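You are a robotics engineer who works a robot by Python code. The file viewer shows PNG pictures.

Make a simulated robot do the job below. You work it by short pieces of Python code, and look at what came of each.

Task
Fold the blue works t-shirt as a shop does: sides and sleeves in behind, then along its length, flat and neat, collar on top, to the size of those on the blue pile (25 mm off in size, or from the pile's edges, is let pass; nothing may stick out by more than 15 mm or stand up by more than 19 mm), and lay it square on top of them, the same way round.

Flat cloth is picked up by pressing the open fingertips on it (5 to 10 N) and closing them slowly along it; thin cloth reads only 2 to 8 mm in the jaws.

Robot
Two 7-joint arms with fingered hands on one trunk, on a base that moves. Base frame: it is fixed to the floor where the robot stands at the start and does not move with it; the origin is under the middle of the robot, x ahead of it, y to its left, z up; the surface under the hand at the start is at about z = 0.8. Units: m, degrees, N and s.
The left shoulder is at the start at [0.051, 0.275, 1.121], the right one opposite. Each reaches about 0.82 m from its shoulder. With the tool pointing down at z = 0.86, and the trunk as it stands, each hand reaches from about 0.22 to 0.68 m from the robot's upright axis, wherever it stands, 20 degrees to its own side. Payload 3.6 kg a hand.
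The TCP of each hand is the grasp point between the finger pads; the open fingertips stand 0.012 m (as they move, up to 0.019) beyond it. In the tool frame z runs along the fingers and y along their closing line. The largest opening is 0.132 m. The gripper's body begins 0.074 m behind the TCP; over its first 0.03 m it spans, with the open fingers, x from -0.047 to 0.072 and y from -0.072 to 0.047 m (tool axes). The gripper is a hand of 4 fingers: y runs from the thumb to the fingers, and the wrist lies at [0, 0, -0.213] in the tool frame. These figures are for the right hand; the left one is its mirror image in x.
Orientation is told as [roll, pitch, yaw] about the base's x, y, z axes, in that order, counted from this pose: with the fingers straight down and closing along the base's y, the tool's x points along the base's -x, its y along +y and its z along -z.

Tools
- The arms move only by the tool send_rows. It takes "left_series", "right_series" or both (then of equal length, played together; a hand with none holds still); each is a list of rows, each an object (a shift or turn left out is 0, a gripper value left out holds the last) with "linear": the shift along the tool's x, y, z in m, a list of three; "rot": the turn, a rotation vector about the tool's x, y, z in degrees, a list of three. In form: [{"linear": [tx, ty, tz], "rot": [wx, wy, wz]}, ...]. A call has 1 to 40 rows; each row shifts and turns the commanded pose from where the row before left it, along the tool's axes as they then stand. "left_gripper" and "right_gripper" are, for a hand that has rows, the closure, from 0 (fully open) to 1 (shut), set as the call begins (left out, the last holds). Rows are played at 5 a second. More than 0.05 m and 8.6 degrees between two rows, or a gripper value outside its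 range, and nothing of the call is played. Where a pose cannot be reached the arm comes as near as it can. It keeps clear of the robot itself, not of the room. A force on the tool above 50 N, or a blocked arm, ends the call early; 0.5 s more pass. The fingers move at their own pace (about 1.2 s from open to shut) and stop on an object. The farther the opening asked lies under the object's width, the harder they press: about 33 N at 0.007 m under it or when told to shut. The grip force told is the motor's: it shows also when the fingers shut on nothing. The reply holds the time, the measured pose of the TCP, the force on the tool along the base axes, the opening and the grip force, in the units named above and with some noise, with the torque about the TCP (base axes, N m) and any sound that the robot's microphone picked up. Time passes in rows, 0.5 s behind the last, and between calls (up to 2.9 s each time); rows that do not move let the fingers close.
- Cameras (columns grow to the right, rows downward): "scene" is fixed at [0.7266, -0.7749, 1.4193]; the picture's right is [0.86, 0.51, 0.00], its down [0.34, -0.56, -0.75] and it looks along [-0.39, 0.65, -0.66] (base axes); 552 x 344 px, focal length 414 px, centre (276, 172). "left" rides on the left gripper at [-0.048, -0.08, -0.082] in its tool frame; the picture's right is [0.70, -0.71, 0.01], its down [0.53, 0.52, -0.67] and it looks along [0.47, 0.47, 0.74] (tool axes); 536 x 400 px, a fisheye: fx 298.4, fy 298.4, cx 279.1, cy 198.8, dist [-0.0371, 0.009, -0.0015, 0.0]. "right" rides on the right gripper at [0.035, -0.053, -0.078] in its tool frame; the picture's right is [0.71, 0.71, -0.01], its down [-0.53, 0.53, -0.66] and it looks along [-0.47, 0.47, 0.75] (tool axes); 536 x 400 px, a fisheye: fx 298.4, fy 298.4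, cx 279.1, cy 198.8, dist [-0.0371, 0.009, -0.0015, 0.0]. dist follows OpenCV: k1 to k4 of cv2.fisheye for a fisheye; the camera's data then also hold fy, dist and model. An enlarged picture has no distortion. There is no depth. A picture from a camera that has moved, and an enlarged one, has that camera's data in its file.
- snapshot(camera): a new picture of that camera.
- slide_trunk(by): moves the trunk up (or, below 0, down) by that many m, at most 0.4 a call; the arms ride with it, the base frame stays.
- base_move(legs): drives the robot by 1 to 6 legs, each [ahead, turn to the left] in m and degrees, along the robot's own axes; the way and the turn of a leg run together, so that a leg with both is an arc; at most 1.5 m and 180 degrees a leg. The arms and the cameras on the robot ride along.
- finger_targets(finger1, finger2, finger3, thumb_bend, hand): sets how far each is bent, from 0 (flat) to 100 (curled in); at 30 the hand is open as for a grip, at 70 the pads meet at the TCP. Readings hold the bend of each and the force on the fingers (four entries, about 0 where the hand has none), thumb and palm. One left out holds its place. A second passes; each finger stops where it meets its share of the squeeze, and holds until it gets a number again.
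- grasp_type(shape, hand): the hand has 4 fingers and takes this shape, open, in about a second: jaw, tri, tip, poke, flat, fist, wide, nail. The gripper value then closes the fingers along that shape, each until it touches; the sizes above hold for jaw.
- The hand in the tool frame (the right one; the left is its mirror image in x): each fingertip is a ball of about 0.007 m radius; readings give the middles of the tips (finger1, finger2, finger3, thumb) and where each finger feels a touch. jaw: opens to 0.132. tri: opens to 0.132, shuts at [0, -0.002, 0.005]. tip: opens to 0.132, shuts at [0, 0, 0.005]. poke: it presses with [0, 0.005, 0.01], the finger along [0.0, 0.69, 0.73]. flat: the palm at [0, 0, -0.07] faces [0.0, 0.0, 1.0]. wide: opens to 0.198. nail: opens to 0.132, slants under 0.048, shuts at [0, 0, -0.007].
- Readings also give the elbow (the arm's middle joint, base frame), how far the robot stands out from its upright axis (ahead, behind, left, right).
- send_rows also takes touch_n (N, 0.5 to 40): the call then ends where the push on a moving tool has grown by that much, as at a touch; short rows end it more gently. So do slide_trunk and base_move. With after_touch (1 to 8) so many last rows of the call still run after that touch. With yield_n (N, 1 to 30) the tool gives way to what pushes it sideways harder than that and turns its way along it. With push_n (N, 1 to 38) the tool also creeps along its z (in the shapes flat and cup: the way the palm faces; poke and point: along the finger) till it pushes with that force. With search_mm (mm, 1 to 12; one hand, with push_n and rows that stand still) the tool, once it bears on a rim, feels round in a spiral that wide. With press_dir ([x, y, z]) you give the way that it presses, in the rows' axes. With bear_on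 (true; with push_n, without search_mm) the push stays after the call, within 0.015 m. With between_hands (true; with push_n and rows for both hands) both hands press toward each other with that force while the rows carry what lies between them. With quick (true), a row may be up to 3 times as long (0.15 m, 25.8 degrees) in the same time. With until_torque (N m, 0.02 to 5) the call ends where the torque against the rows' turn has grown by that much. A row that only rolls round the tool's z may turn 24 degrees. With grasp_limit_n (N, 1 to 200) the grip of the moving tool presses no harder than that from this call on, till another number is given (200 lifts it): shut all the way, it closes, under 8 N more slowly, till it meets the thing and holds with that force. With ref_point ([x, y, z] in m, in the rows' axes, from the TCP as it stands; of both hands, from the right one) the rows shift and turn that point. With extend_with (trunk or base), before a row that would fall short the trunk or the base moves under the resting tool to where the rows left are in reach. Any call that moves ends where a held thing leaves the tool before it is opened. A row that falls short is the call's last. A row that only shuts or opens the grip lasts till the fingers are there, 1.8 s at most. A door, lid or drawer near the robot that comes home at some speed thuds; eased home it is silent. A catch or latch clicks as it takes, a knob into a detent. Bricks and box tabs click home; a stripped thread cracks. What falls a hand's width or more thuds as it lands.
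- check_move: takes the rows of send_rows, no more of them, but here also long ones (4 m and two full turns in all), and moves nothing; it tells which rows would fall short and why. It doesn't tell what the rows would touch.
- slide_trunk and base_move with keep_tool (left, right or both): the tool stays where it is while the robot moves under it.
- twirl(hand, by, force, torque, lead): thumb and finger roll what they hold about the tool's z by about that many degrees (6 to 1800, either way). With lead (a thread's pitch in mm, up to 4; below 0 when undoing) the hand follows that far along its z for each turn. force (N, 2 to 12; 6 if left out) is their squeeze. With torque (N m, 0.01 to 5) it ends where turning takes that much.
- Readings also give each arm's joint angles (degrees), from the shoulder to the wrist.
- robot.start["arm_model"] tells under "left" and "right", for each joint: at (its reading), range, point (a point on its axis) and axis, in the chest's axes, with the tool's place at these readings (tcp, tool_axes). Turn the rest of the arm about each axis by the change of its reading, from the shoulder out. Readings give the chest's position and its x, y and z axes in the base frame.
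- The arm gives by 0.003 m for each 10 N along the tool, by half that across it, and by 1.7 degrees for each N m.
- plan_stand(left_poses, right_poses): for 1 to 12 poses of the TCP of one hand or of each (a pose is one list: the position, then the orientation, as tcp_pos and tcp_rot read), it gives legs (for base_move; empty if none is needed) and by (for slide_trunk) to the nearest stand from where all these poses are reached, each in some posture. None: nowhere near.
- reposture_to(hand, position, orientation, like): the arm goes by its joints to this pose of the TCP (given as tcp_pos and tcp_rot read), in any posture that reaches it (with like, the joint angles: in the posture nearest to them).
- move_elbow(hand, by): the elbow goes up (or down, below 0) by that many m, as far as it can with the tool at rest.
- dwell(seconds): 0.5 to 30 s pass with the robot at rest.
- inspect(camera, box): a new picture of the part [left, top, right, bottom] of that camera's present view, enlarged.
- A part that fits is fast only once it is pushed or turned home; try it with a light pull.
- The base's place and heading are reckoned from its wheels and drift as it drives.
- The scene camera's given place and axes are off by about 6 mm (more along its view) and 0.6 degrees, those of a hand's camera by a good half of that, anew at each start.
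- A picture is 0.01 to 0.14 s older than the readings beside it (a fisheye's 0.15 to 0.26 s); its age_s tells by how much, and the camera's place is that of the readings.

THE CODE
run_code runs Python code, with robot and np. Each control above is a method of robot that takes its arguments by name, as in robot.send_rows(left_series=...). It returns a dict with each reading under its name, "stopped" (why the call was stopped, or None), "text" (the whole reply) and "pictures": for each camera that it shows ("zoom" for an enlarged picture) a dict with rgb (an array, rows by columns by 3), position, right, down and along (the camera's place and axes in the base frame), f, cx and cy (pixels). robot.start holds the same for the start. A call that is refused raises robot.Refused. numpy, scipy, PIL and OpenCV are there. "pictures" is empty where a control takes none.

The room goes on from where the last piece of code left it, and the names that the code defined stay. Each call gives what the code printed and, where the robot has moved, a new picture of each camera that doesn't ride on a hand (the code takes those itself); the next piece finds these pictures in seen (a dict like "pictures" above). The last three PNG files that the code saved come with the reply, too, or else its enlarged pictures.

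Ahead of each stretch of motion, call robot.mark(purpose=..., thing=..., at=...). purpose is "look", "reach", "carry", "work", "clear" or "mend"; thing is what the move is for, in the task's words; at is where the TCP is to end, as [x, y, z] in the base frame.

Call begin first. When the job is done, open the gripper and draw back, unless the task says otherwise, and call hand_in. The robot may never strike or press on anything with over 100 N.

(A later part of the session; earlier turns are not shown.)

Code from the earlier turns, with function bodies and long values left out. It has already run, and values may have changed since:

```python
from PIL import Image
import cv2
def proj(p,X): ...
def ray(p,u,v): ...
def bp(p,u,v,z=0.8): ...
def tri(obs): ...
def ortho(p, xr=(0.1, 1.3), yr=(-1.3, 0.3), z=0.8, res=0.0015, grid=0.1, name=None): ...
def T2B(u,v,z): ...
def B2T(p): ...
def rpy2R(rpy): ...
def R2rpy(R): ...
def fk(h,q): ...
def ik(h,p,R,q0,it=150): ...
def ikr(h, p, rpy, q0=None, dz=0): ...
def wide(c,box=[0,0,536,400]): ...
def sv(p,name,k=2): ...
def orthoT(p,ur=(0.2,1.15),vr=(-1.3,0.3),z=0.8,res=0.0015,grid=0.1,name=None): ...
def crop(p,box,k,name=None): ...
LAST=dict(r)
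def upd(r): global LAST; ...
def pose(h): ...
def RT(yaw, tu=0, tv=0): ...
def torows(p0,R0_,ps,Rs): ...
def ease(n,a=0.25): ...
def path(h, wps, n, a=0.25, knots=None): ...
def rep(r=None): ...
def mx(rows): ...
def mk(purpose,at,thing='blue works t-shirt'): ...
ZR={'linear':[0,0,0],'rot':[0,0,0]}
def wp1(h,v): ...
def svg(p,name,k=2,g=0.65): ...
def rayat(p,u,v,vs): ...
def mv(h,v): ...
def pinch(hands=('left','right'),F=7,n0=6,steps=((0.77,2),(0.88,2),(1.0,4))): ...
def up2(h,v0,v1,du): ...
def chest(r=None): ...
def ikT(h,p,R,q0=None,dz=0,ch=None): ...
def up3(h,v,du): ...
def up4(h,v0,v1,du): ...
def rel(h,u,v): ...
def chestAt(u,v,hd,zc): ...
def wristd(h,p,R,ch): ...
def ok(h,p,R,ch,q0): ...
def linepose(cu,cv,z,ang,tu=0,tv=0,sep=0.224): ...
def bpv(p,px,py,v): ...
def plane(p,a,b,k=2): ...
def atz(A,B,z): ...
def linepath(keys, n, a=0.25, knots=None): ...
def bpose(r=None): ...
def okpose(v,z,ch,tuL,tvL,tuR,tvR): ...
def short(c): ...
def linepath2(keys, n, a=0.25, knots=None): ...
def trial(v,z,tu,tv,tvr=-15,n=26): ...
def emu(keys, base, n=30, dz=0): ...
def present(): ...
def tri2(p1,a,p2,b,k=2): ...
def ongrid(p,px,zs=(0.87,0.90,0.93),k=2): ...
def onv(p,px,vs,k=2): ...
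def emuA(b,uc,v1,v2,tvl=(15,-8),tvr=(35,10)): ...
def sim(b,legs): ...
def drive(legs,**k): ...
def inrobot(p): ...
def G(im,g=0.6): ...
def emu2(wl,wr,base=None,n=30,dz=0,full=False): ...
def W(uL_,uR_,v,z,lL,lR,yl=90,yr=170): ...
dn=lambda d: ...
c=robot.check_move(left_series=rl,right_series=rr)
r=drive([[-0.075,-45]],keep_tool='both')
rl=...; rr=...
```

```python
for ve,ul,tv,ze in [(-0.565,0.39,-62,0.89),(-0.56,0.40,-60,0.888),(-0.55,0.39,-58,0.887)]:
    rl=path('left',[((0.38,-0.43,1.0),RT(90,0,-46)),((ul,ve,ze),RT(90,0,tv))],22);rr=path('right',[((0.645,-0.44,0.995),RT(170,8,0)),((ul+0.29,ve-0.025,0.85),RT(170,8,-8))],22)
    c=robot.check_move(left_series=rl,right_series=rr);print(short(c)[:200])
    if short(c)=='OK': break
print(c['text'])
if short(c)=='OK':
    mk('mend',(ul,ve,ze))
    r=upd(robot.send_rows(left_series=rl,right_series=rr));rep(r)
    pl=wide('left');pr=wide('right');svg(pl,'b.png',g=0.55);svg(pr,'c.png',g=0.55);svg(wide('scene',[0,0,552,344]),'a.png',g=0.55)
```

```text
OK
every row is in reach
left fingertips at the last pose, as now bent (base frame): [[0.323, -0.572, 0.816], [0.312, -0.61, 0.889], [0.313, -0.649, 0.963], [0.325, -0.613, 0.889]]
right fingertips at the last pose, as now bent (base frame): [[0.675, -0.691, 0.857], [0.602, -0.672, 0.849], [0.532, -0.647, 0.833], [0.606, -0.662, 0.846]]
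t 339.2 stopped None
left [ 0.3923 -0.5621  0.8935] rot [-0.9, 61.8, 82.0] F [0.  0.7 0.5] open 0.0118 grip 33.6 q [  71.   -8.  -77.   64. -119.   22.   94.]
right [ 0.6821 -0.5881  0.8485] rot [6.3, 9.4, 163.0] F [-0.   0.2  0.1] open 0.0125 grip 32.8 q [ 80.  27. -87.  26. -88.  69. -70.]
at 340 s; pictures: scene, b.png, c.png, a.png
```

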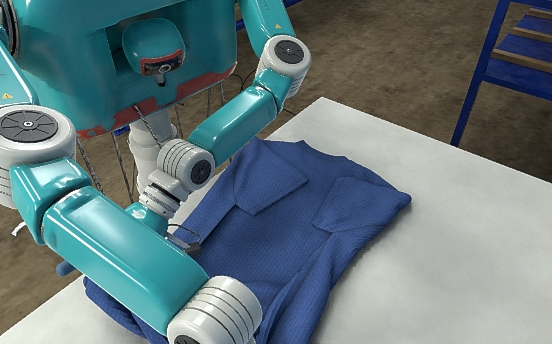

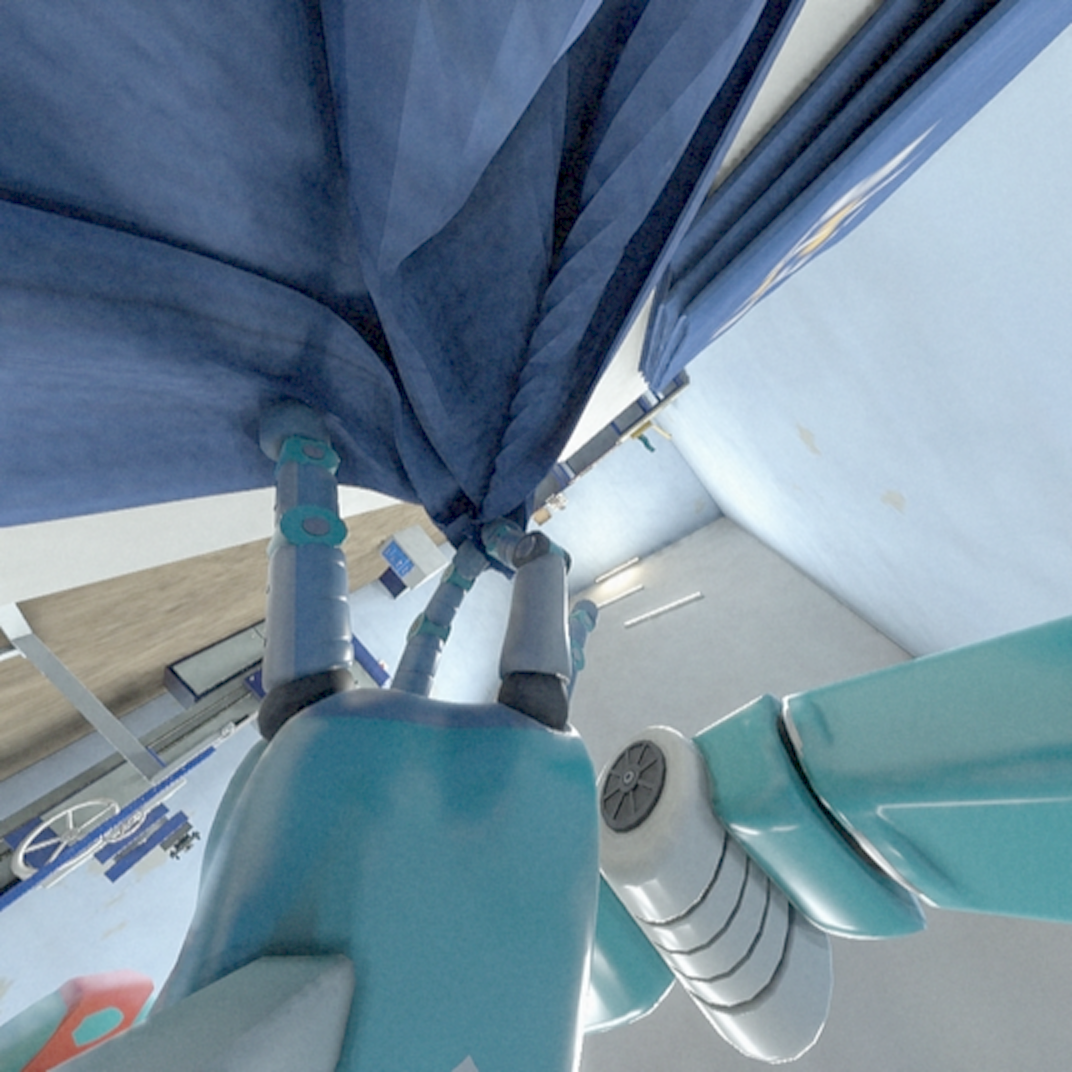

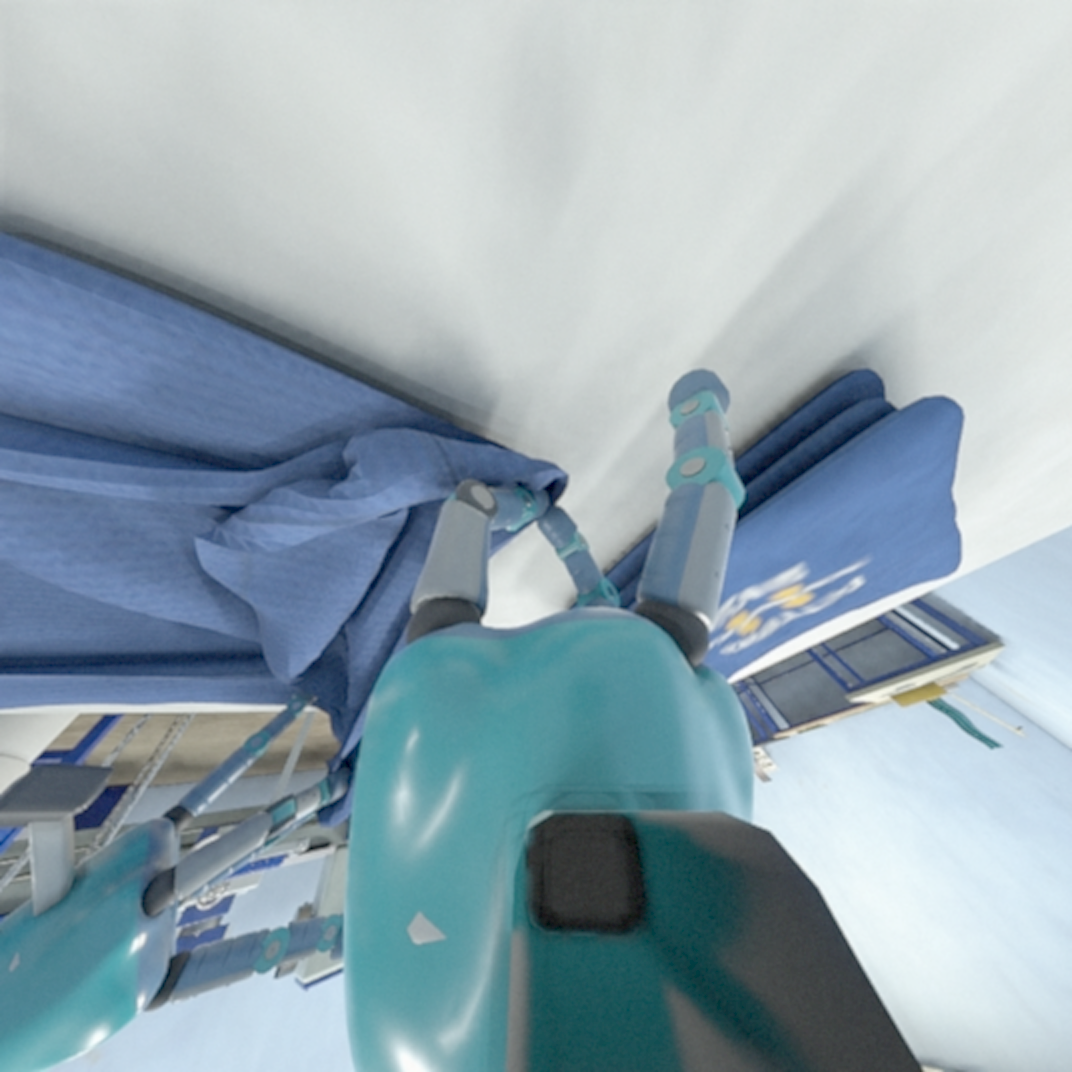

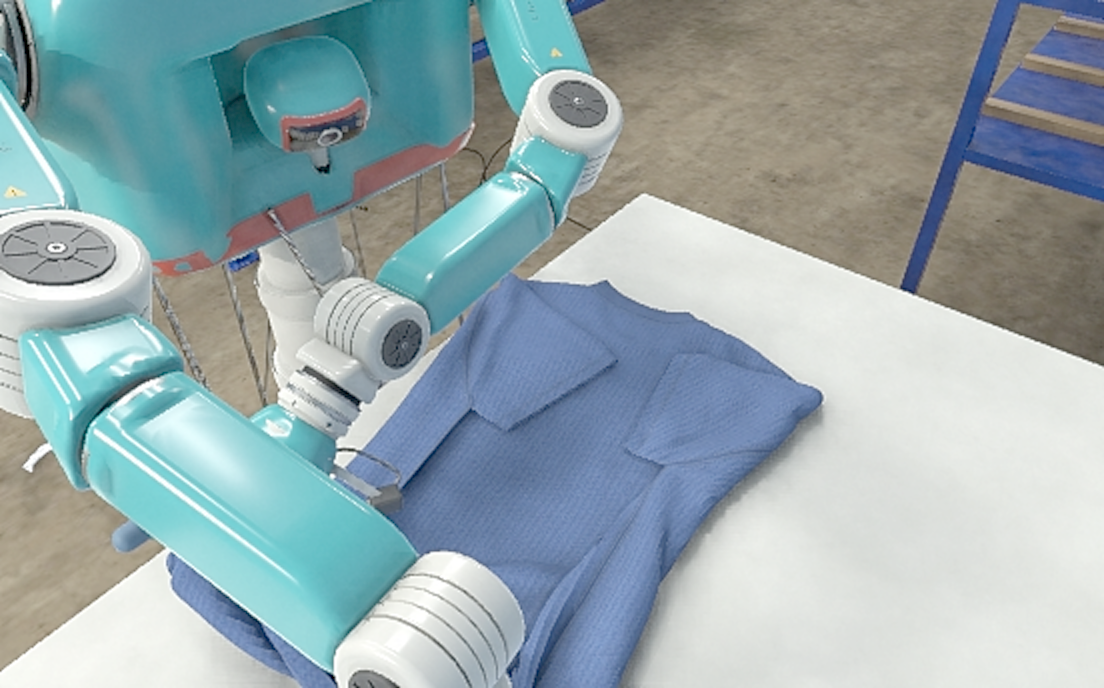

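```python
pL=B2T(pose('left')[0]);pR=B2T(pose('right')[0])
mk('clear',(0.60,-0.50,1.08))
rl=[ZR]*3+path('left',[((pL[0],pL[1]+0.005,0.94),RT(90,0,-58)),((0.39,-0.35,1.03),RT(80,0,-25)),((0.38,0.02,1.05),RT(70,0,0))],24,knots=[0,0.15,0.5,1])
rr=[ZR]*3+path('right',[((pR[0],pR[1],0.89),RT(170,8,-8)),((0.64,-0.57,1.0),RT(160,5,-4)),((0.58,-0.56,1.08),RT(150,0,0))],24,knots=[0,0.15,0.55,1])
c=robot.check_move(left_series=rl,right_series=rr);print(short(c),mx(rl),mx(rr))
if short(c)=='OK':
    r=upd(robot.send_rows(left_series=rl,right_series=rr,left_gripper=0.45,right_gripper=0.45));rep(r)
    s=robot.snapshot(camera='scene')['pictures']['scene']
    pl=wide('left');pr=wide('right');svg(pl,'b.png',g=0.55);svg(pr,'c.png',g=0.55);svg(s,'a.png',g=0.55)
```

```text
OK (np.float64(0.044), np.float64(5.5)) (np.float64(0.018), np.float64(1.5))
t 346.5 stopped None
left [0.3757 0.0192 1.0498] rot [0.7, 0.0, 62.9] F [-0.1  0.1  0.4] open 0.073 grip 0.0 q [ 83.  81. -59. 140. -70.  92.  65.]
right [ 0.5796 -0.5605  1.0798] rot [0.2, 0.1, 142.7] F [-0.1 -0.2 -0.2] open 0.073 grip 0.1 q [ 98.  56. -82.  70. -75.  94. -33.]
at 346 s; pictures: scene, b.png, c.png, a.png
```

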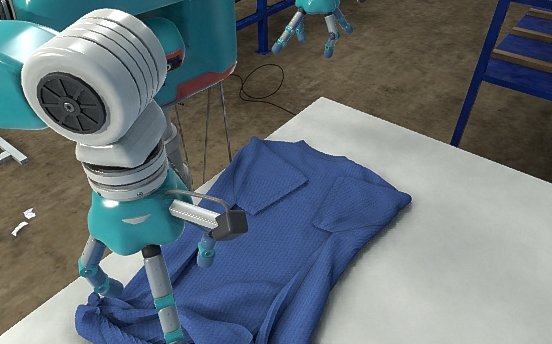

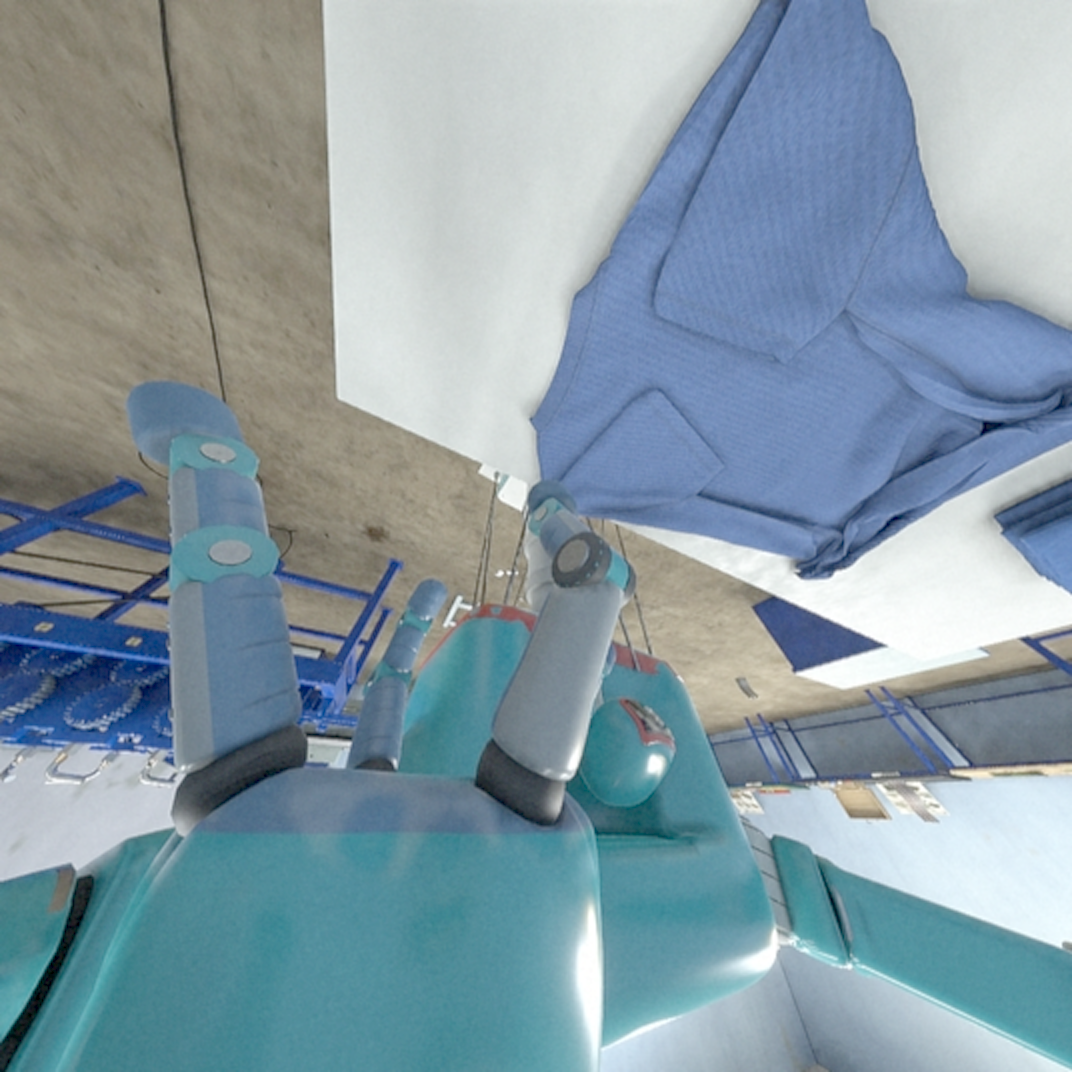

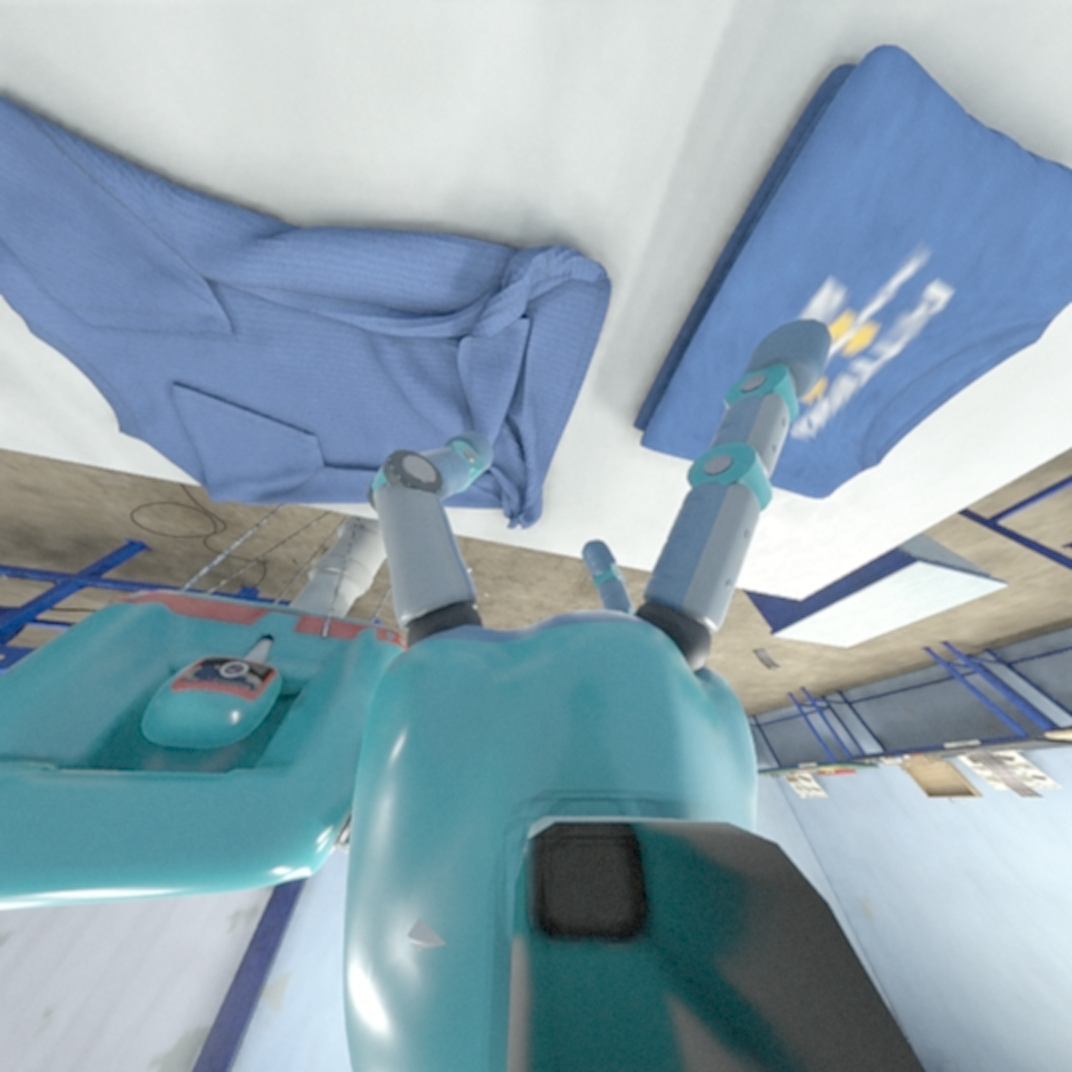

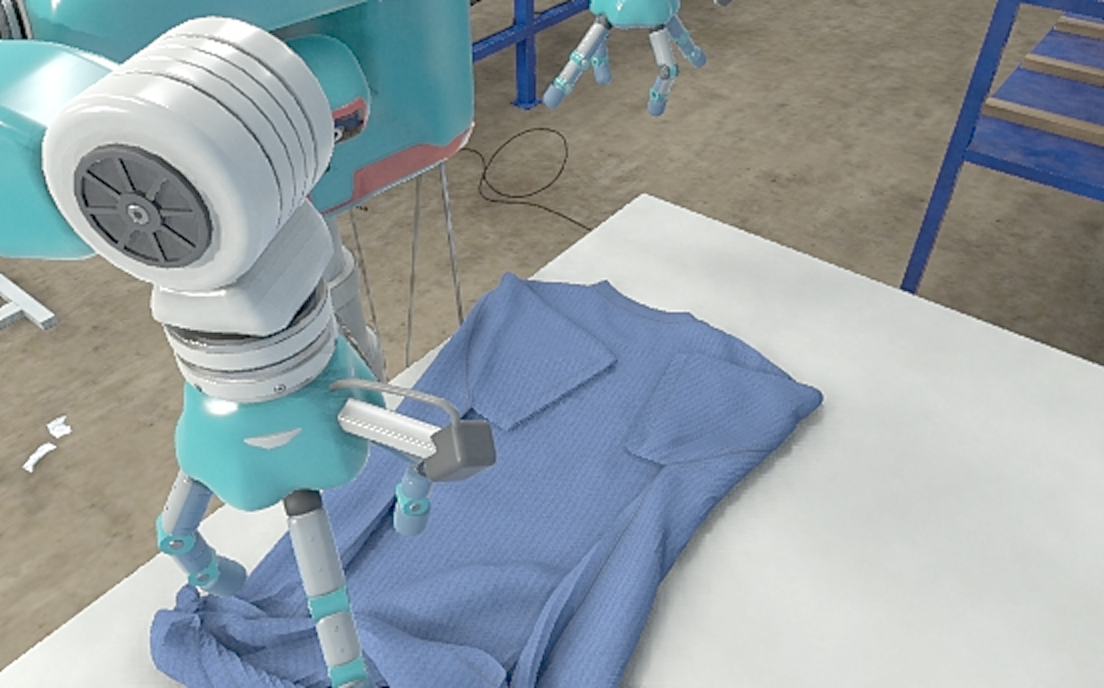

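```python
kw=dict(ur=(0.26,0.76),vr=(-0.68,0.1),z=0.812,res=0.0008,grid=0.05)
zs=wide('scene',[70,110,430,344])
zr=wide('right',[0,0,330,230])
A=orthoT(zs,**kw);B=orthoT(pr,**kw);C=orthoT(pl,**kw)
Image.fromarray(G(np.vstack([A,B]))).save('a.png');Image.fromarray(G(C)).save('b.png');svg(zr,'c.png',g=0.55)
```

```text
at 346 s; pictures: a.png, b.png, c.png
```

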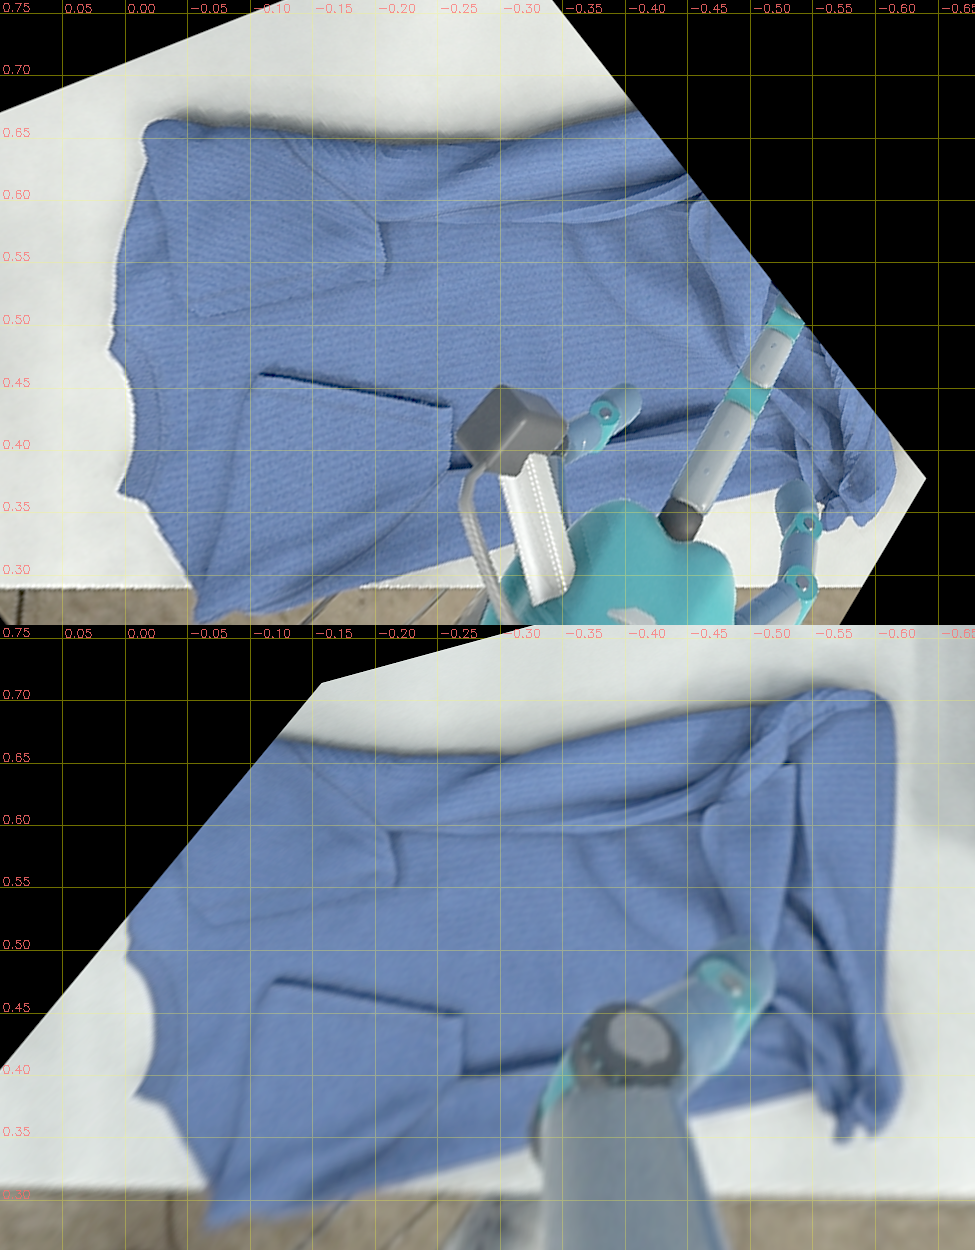

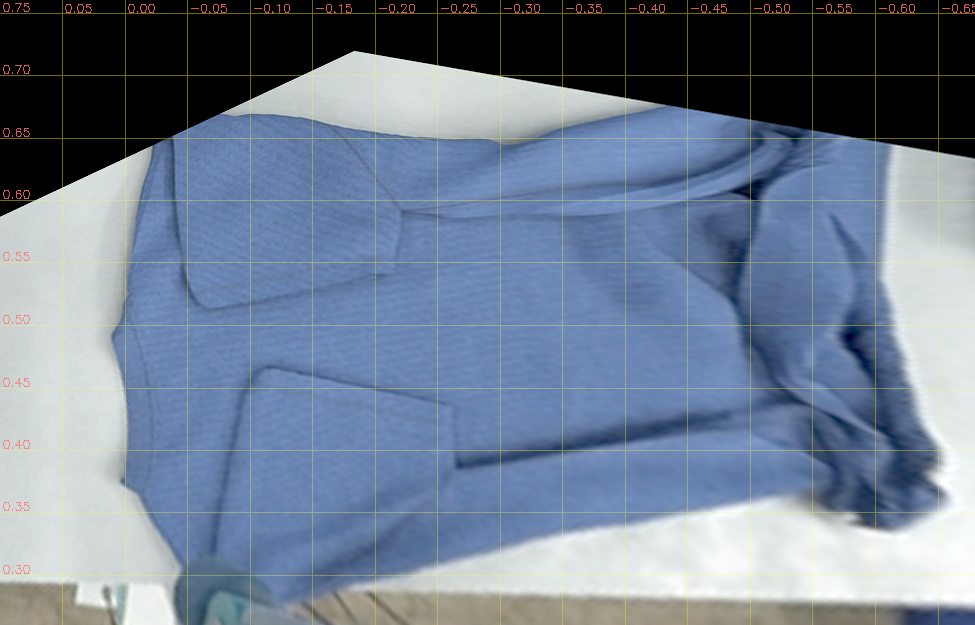

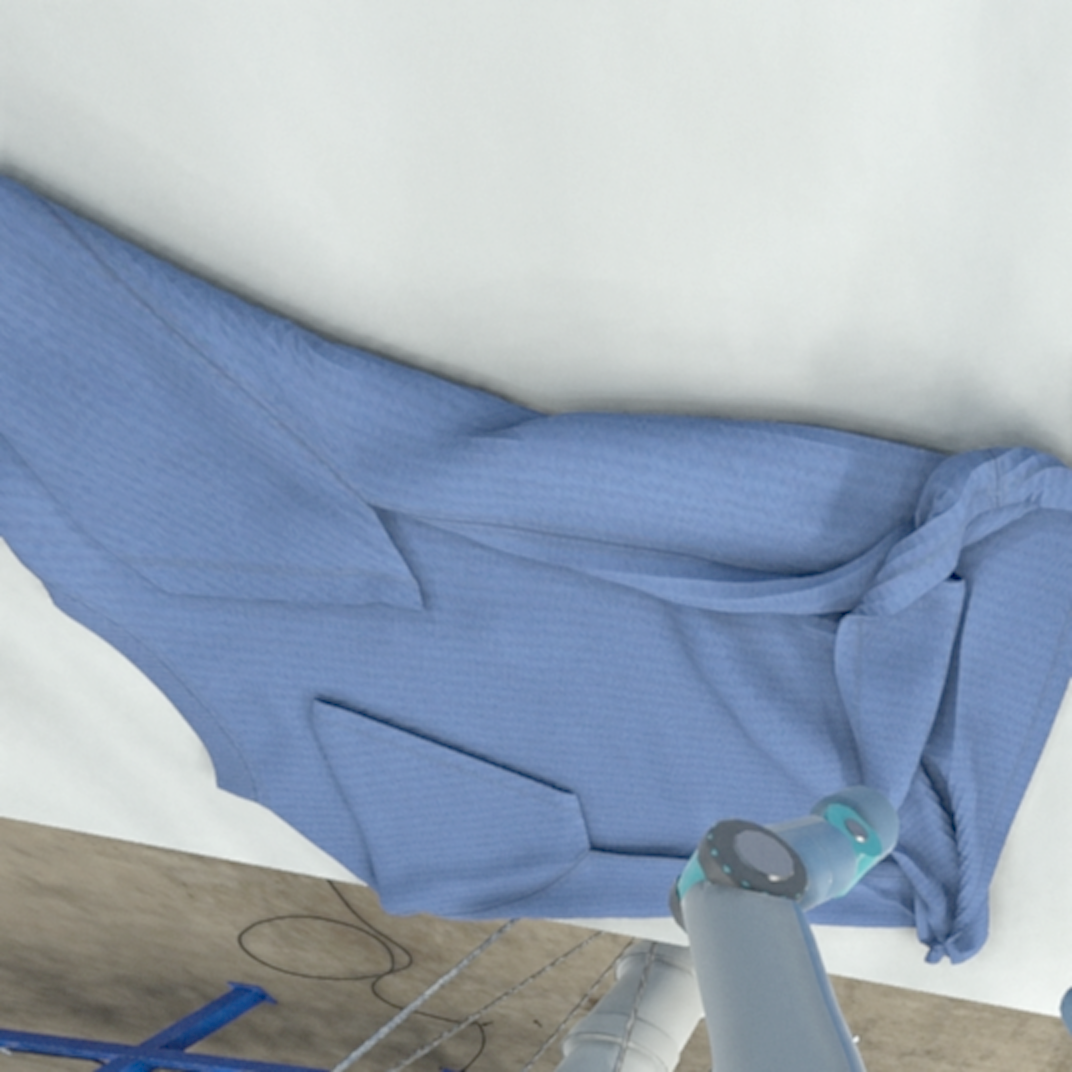

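```python
def zoomat(cam,p,half):
    f=robot.snapshot(camera=cam)['pictures'][cam];x,y=proj(f,T2B(*p))
    H,Wd=f['rgb'].shape[:2]
    x=np.clip(x,half,Wd-half);y=np.clip(y,min(half,H/2),max(H-half,H/2))
    return wide(cam,[int(x-half),int(max(0,y-half)),int(x+half),int(min(H,y+half))])
def enh(p,name,k=2,lo=2,hi=75):
    a=cv2.resize(p['rgb'],None,fx=k,fy=k,interpolation=cv2.INTER_CUBIC).astype(float);g=a[...,2]*0.5+a[...,1]*0.5
    m=(a[...,2]>a[...,0]*1.35);l,h=np.percentile(g[m],[0.5,99.7])
    o=np.clip((g-l)/(h-l),0,1)**0.8;o[~m]=np.maximum(o[~m],0.0)
    Image.fromarray((255*o).astype(np.uint8)).save(name)
z1=zoomat('right',(0.56,-0.54,0.82),130);enh(z1,'a.png')
z2=zoomat('left',(0.52,-0.54,0.82),70);enh(z2,'b.png')
z3=wide('scene',[60,250,290,344]);enh(z3,'c.png')
```

```text
at 346 s; pictures: a.png, b.png, c.png
```

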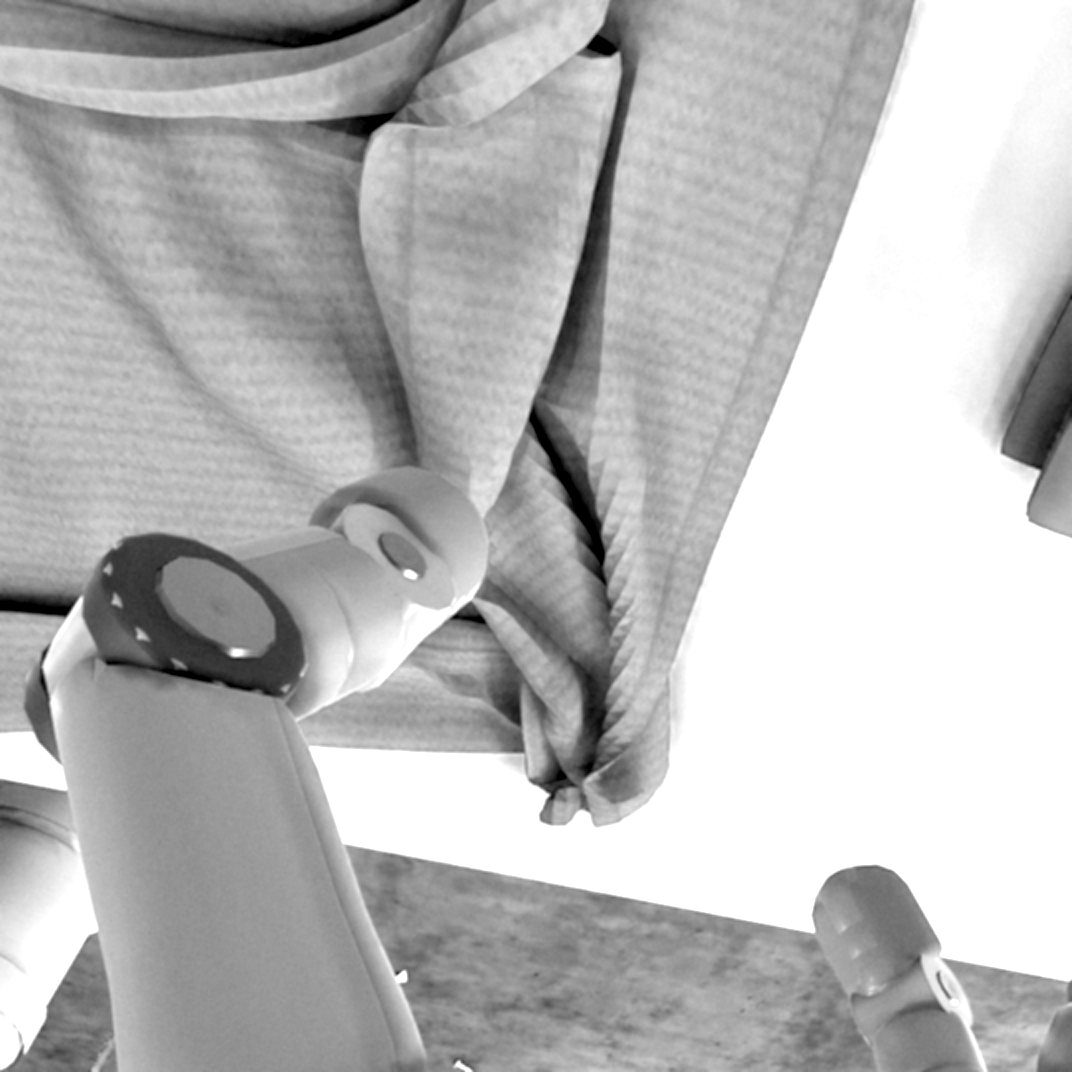

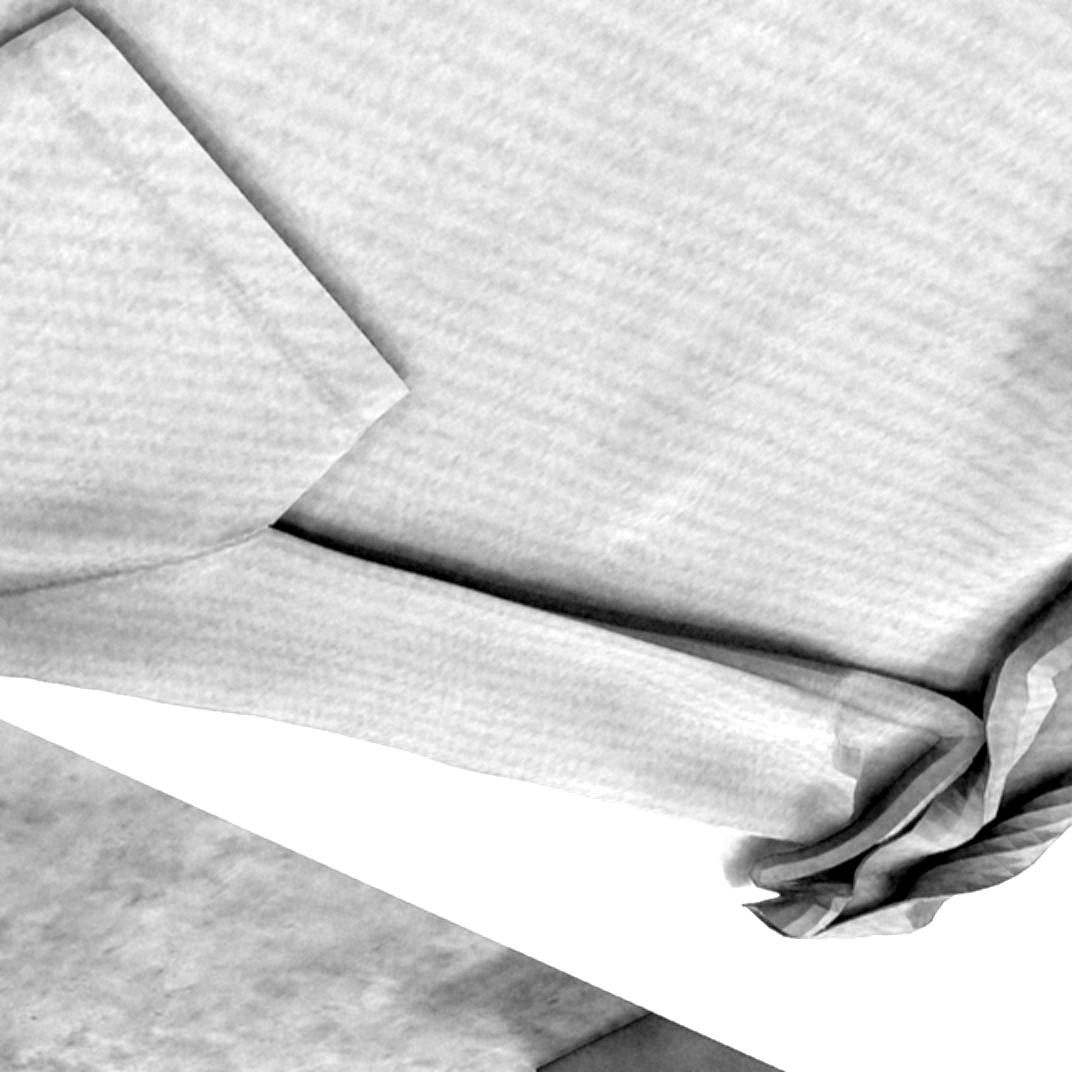

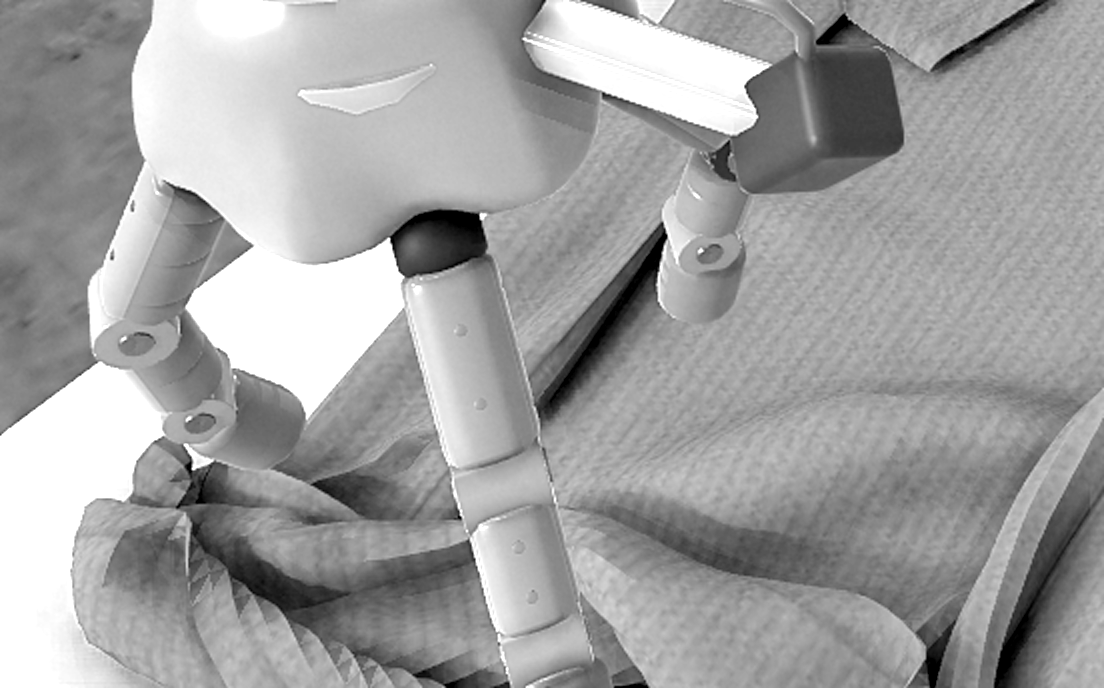

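```python
mk('mend',(0.437,-0.052,0.815))
rl=path('left',[((0.425,-0.035,0.90),RT(92)),((0.437,-0.052,0.828),RT(100))],14)
c=robot.check_move(left_series=rl);print(short(c))
if short(c)=='OK':
    r=upd(robot.send_rows(left_series=rl,left_gripper=0.05));rep(r);print(LAST['left_fingertips'])
    r=upd(robot.send_rows(left_series=[ZR]*6,push_n=4));rep(r)
    svg(wide('scene',[180,80,450,260]),'a.png',g=0.55)
```

```text
OK
t 349.5 stopped None
left [ 0.4392 -0.052   0.8283] rot [0.1, 0.0, 92.6] F [-0.1 -0.1  0.5] open 0.1254 grip 0.0 q [  64.   54.  -78.  120. -108.   79.   96.]
right [ 0.5797 -0.5607  1.0794] rot [0.3, 0.1, 142.7] F [ 0.   0.  -0.1] open 0.073 grip 0.0 q [ 98.  56. -82.  70. -75.  94. -33.]
[[-0.0928, 0.0003, -0.0069], [-0.0004, 0.0701, 0.0053], [0.0962, 0.0003, -0.009], [-0.0003, -0.0694, 0.0054]]
t 351.0 stopped None
left [ 0.439  -0.0522  0.8204] rot [0.1, 0.1, 92.6] F [-0.2 -0.1  0. ] open 0.1254 grip 0.0 q [  63.   53.  -79.  119. -110.   78.   96.]
right [ 0.5797 -0.5606  1.0794] rot [0.3, 0.1, 142.7] F [-0.1 -0.1 -0.1] open 0.073 grip 0.0 q [ 98.  56. -82.  70. -75.  94. -33.]
at 351 s; pictures: scene, a.png
```

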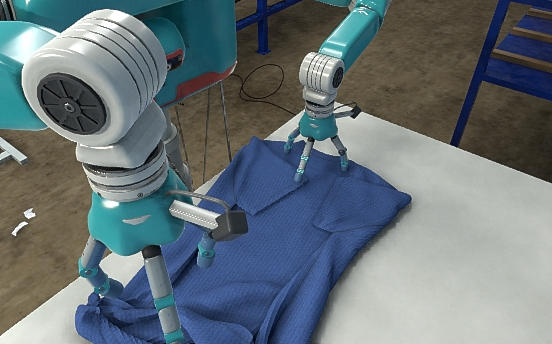

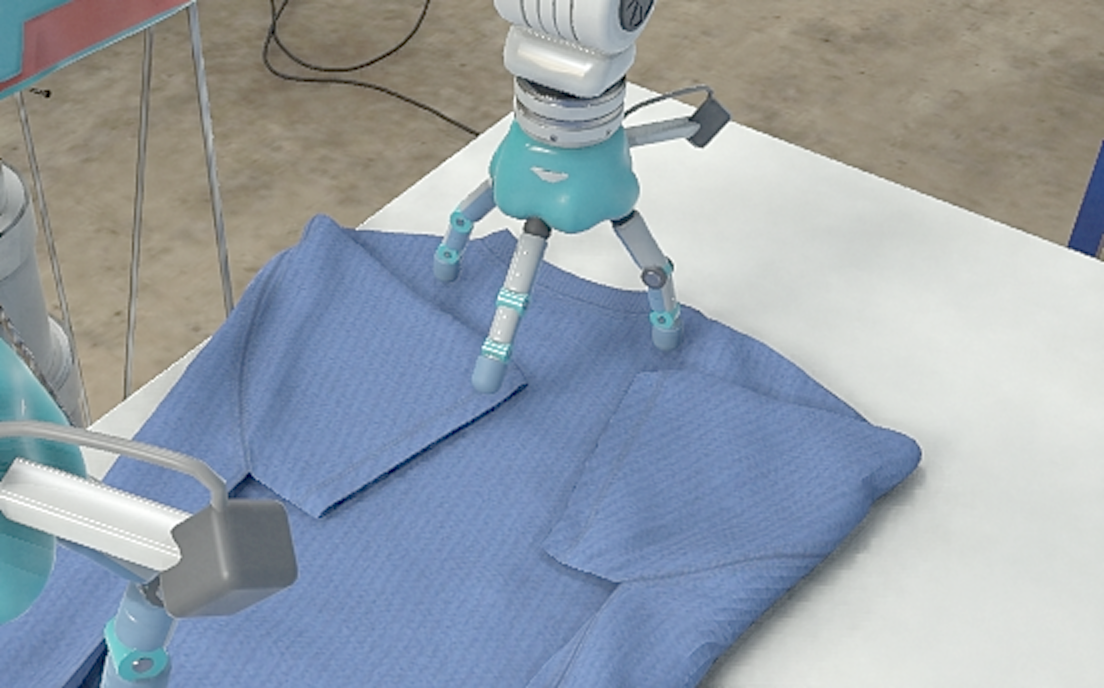

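```python
mk('mend',(0.54,0.10,0.812))
r=upd(robot.send_rows(left_series=[ZR]*6,push_n=5));rep(r)
z0=B2T(pose('left')[0])[2]
rl=path('left',[((0.54,0.10,z0),RT(90))],22)
print(short(robot.check_move(left_series=rl)))
if B2T(np.array(r['left_ft_force']))[2]>2.5:
    r=upd(robot.send_rows(left_series=rl,push_n=5));rep(r)
    svg(robot.snapshot(camera='scene')['pictures']['scene'],'a.png',g=0.55);pr=wide('right');svg(pr,'b.png',g=0.55)
```

```text
t 352.7 stopped None
left [ 0.4395 -0.0528  0.8127] rot [0.0, 0.1, 92.6] F [-0.8  0.6  4.9] open 0.125 grip 0.0 q [  63.   53.  -79.  118. -110.   78.   96.]
right [ 0.5794 -0.5606  1.0795] rot [0.3, 0.1, 142.7] F [-0.1 -0.1 -0.3] open 0.073 grip 0.0 q [ 98.  56. -82.  70. -75.  94. -33.]
OK
t 357.6 stopped None
left [0.539  0.1001 0.8136] rot [-0.1, 0.1, 82.9] F [-1.4 -0.4 10.4] open 0.1235 grip 5.6 q [ 60.  69. -76. 100. -99.  69.  51.]
right [ 0.579  -0.561   1.0798] rot [0.2, 0.1, 142.7] F [-0.   0.1 -0.3] open 0.073 grip 0.0 q [ 98.  56. -82.  70. -75.  94. -33.]
at 358 s; pictures: scene, a.png, b.png
```

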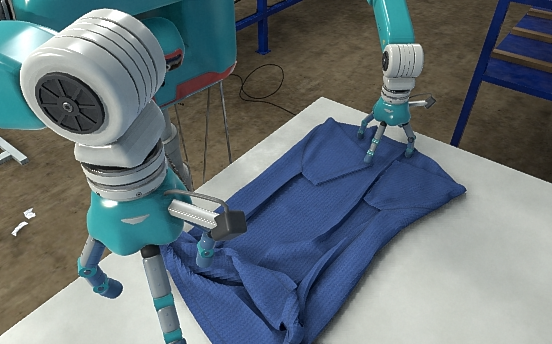

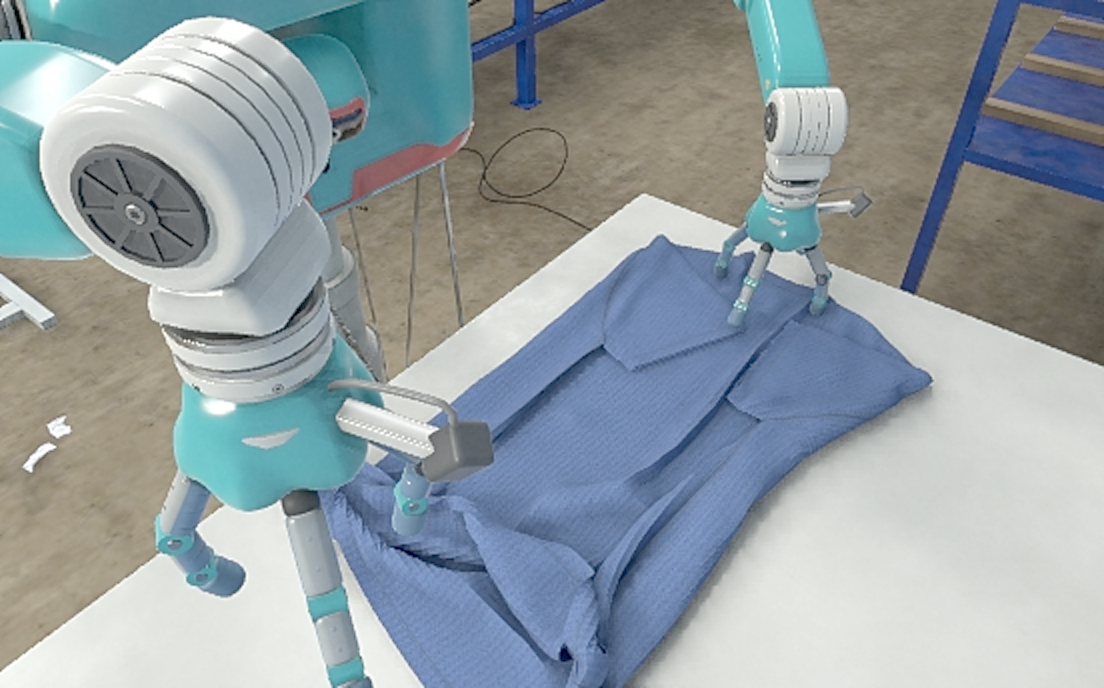

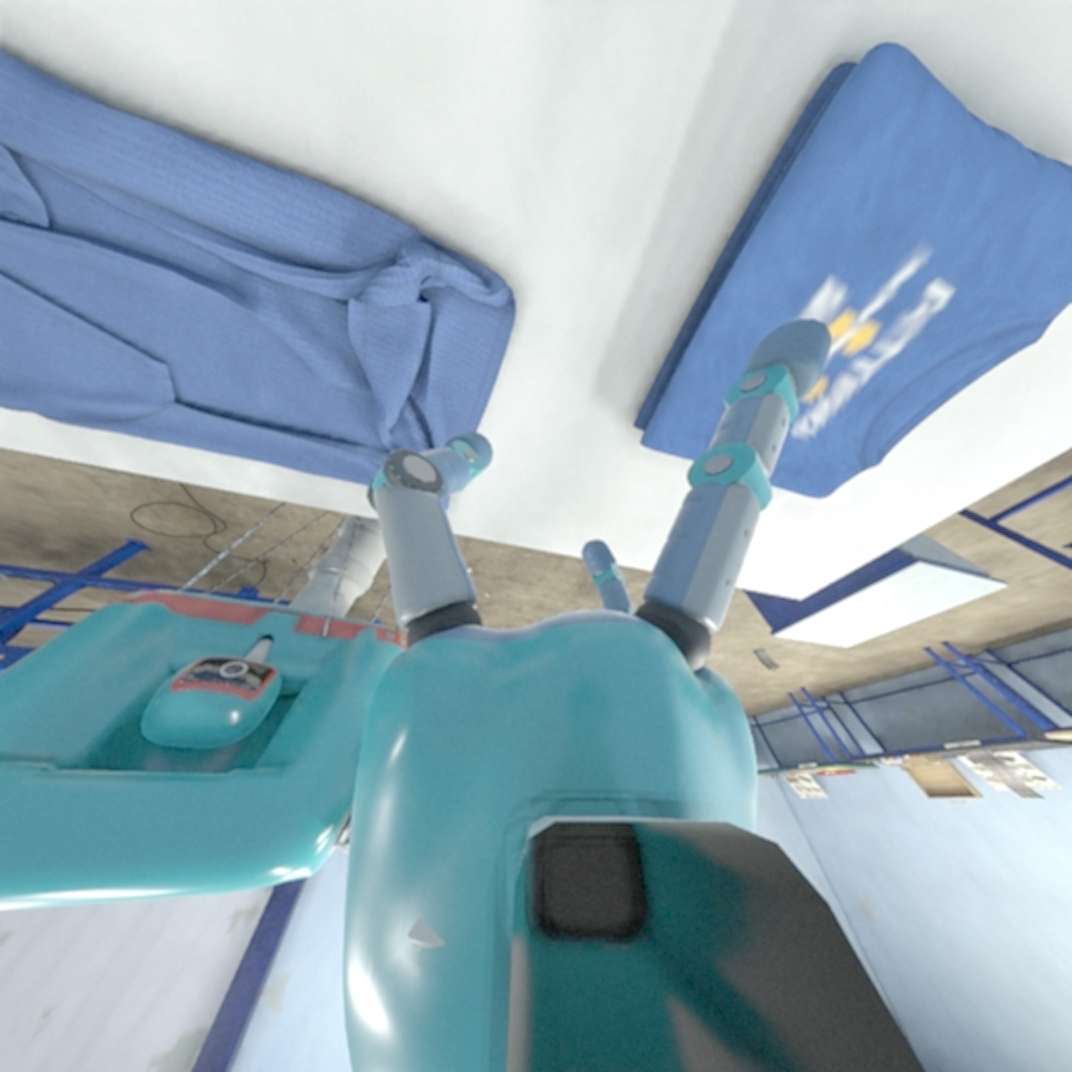

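```python
kw=dict(ur=(0.28,0.80),vr=(-0.58,0.22),z=0.810,res=0.0008,grid=0.05)
zs=wide('scene',[140,90,480,344]);enh(zs,'b.png')
A=orthoT(zs,**kw);B=orthoT(pr,**kw)
Image.fromarray(G(np.vstack([A,B]))).save('a.png')
svg(wide('left'),'c.png',g=0.55)
```

```text
at 358 s; pictures: b.png, a.png, c.png
```

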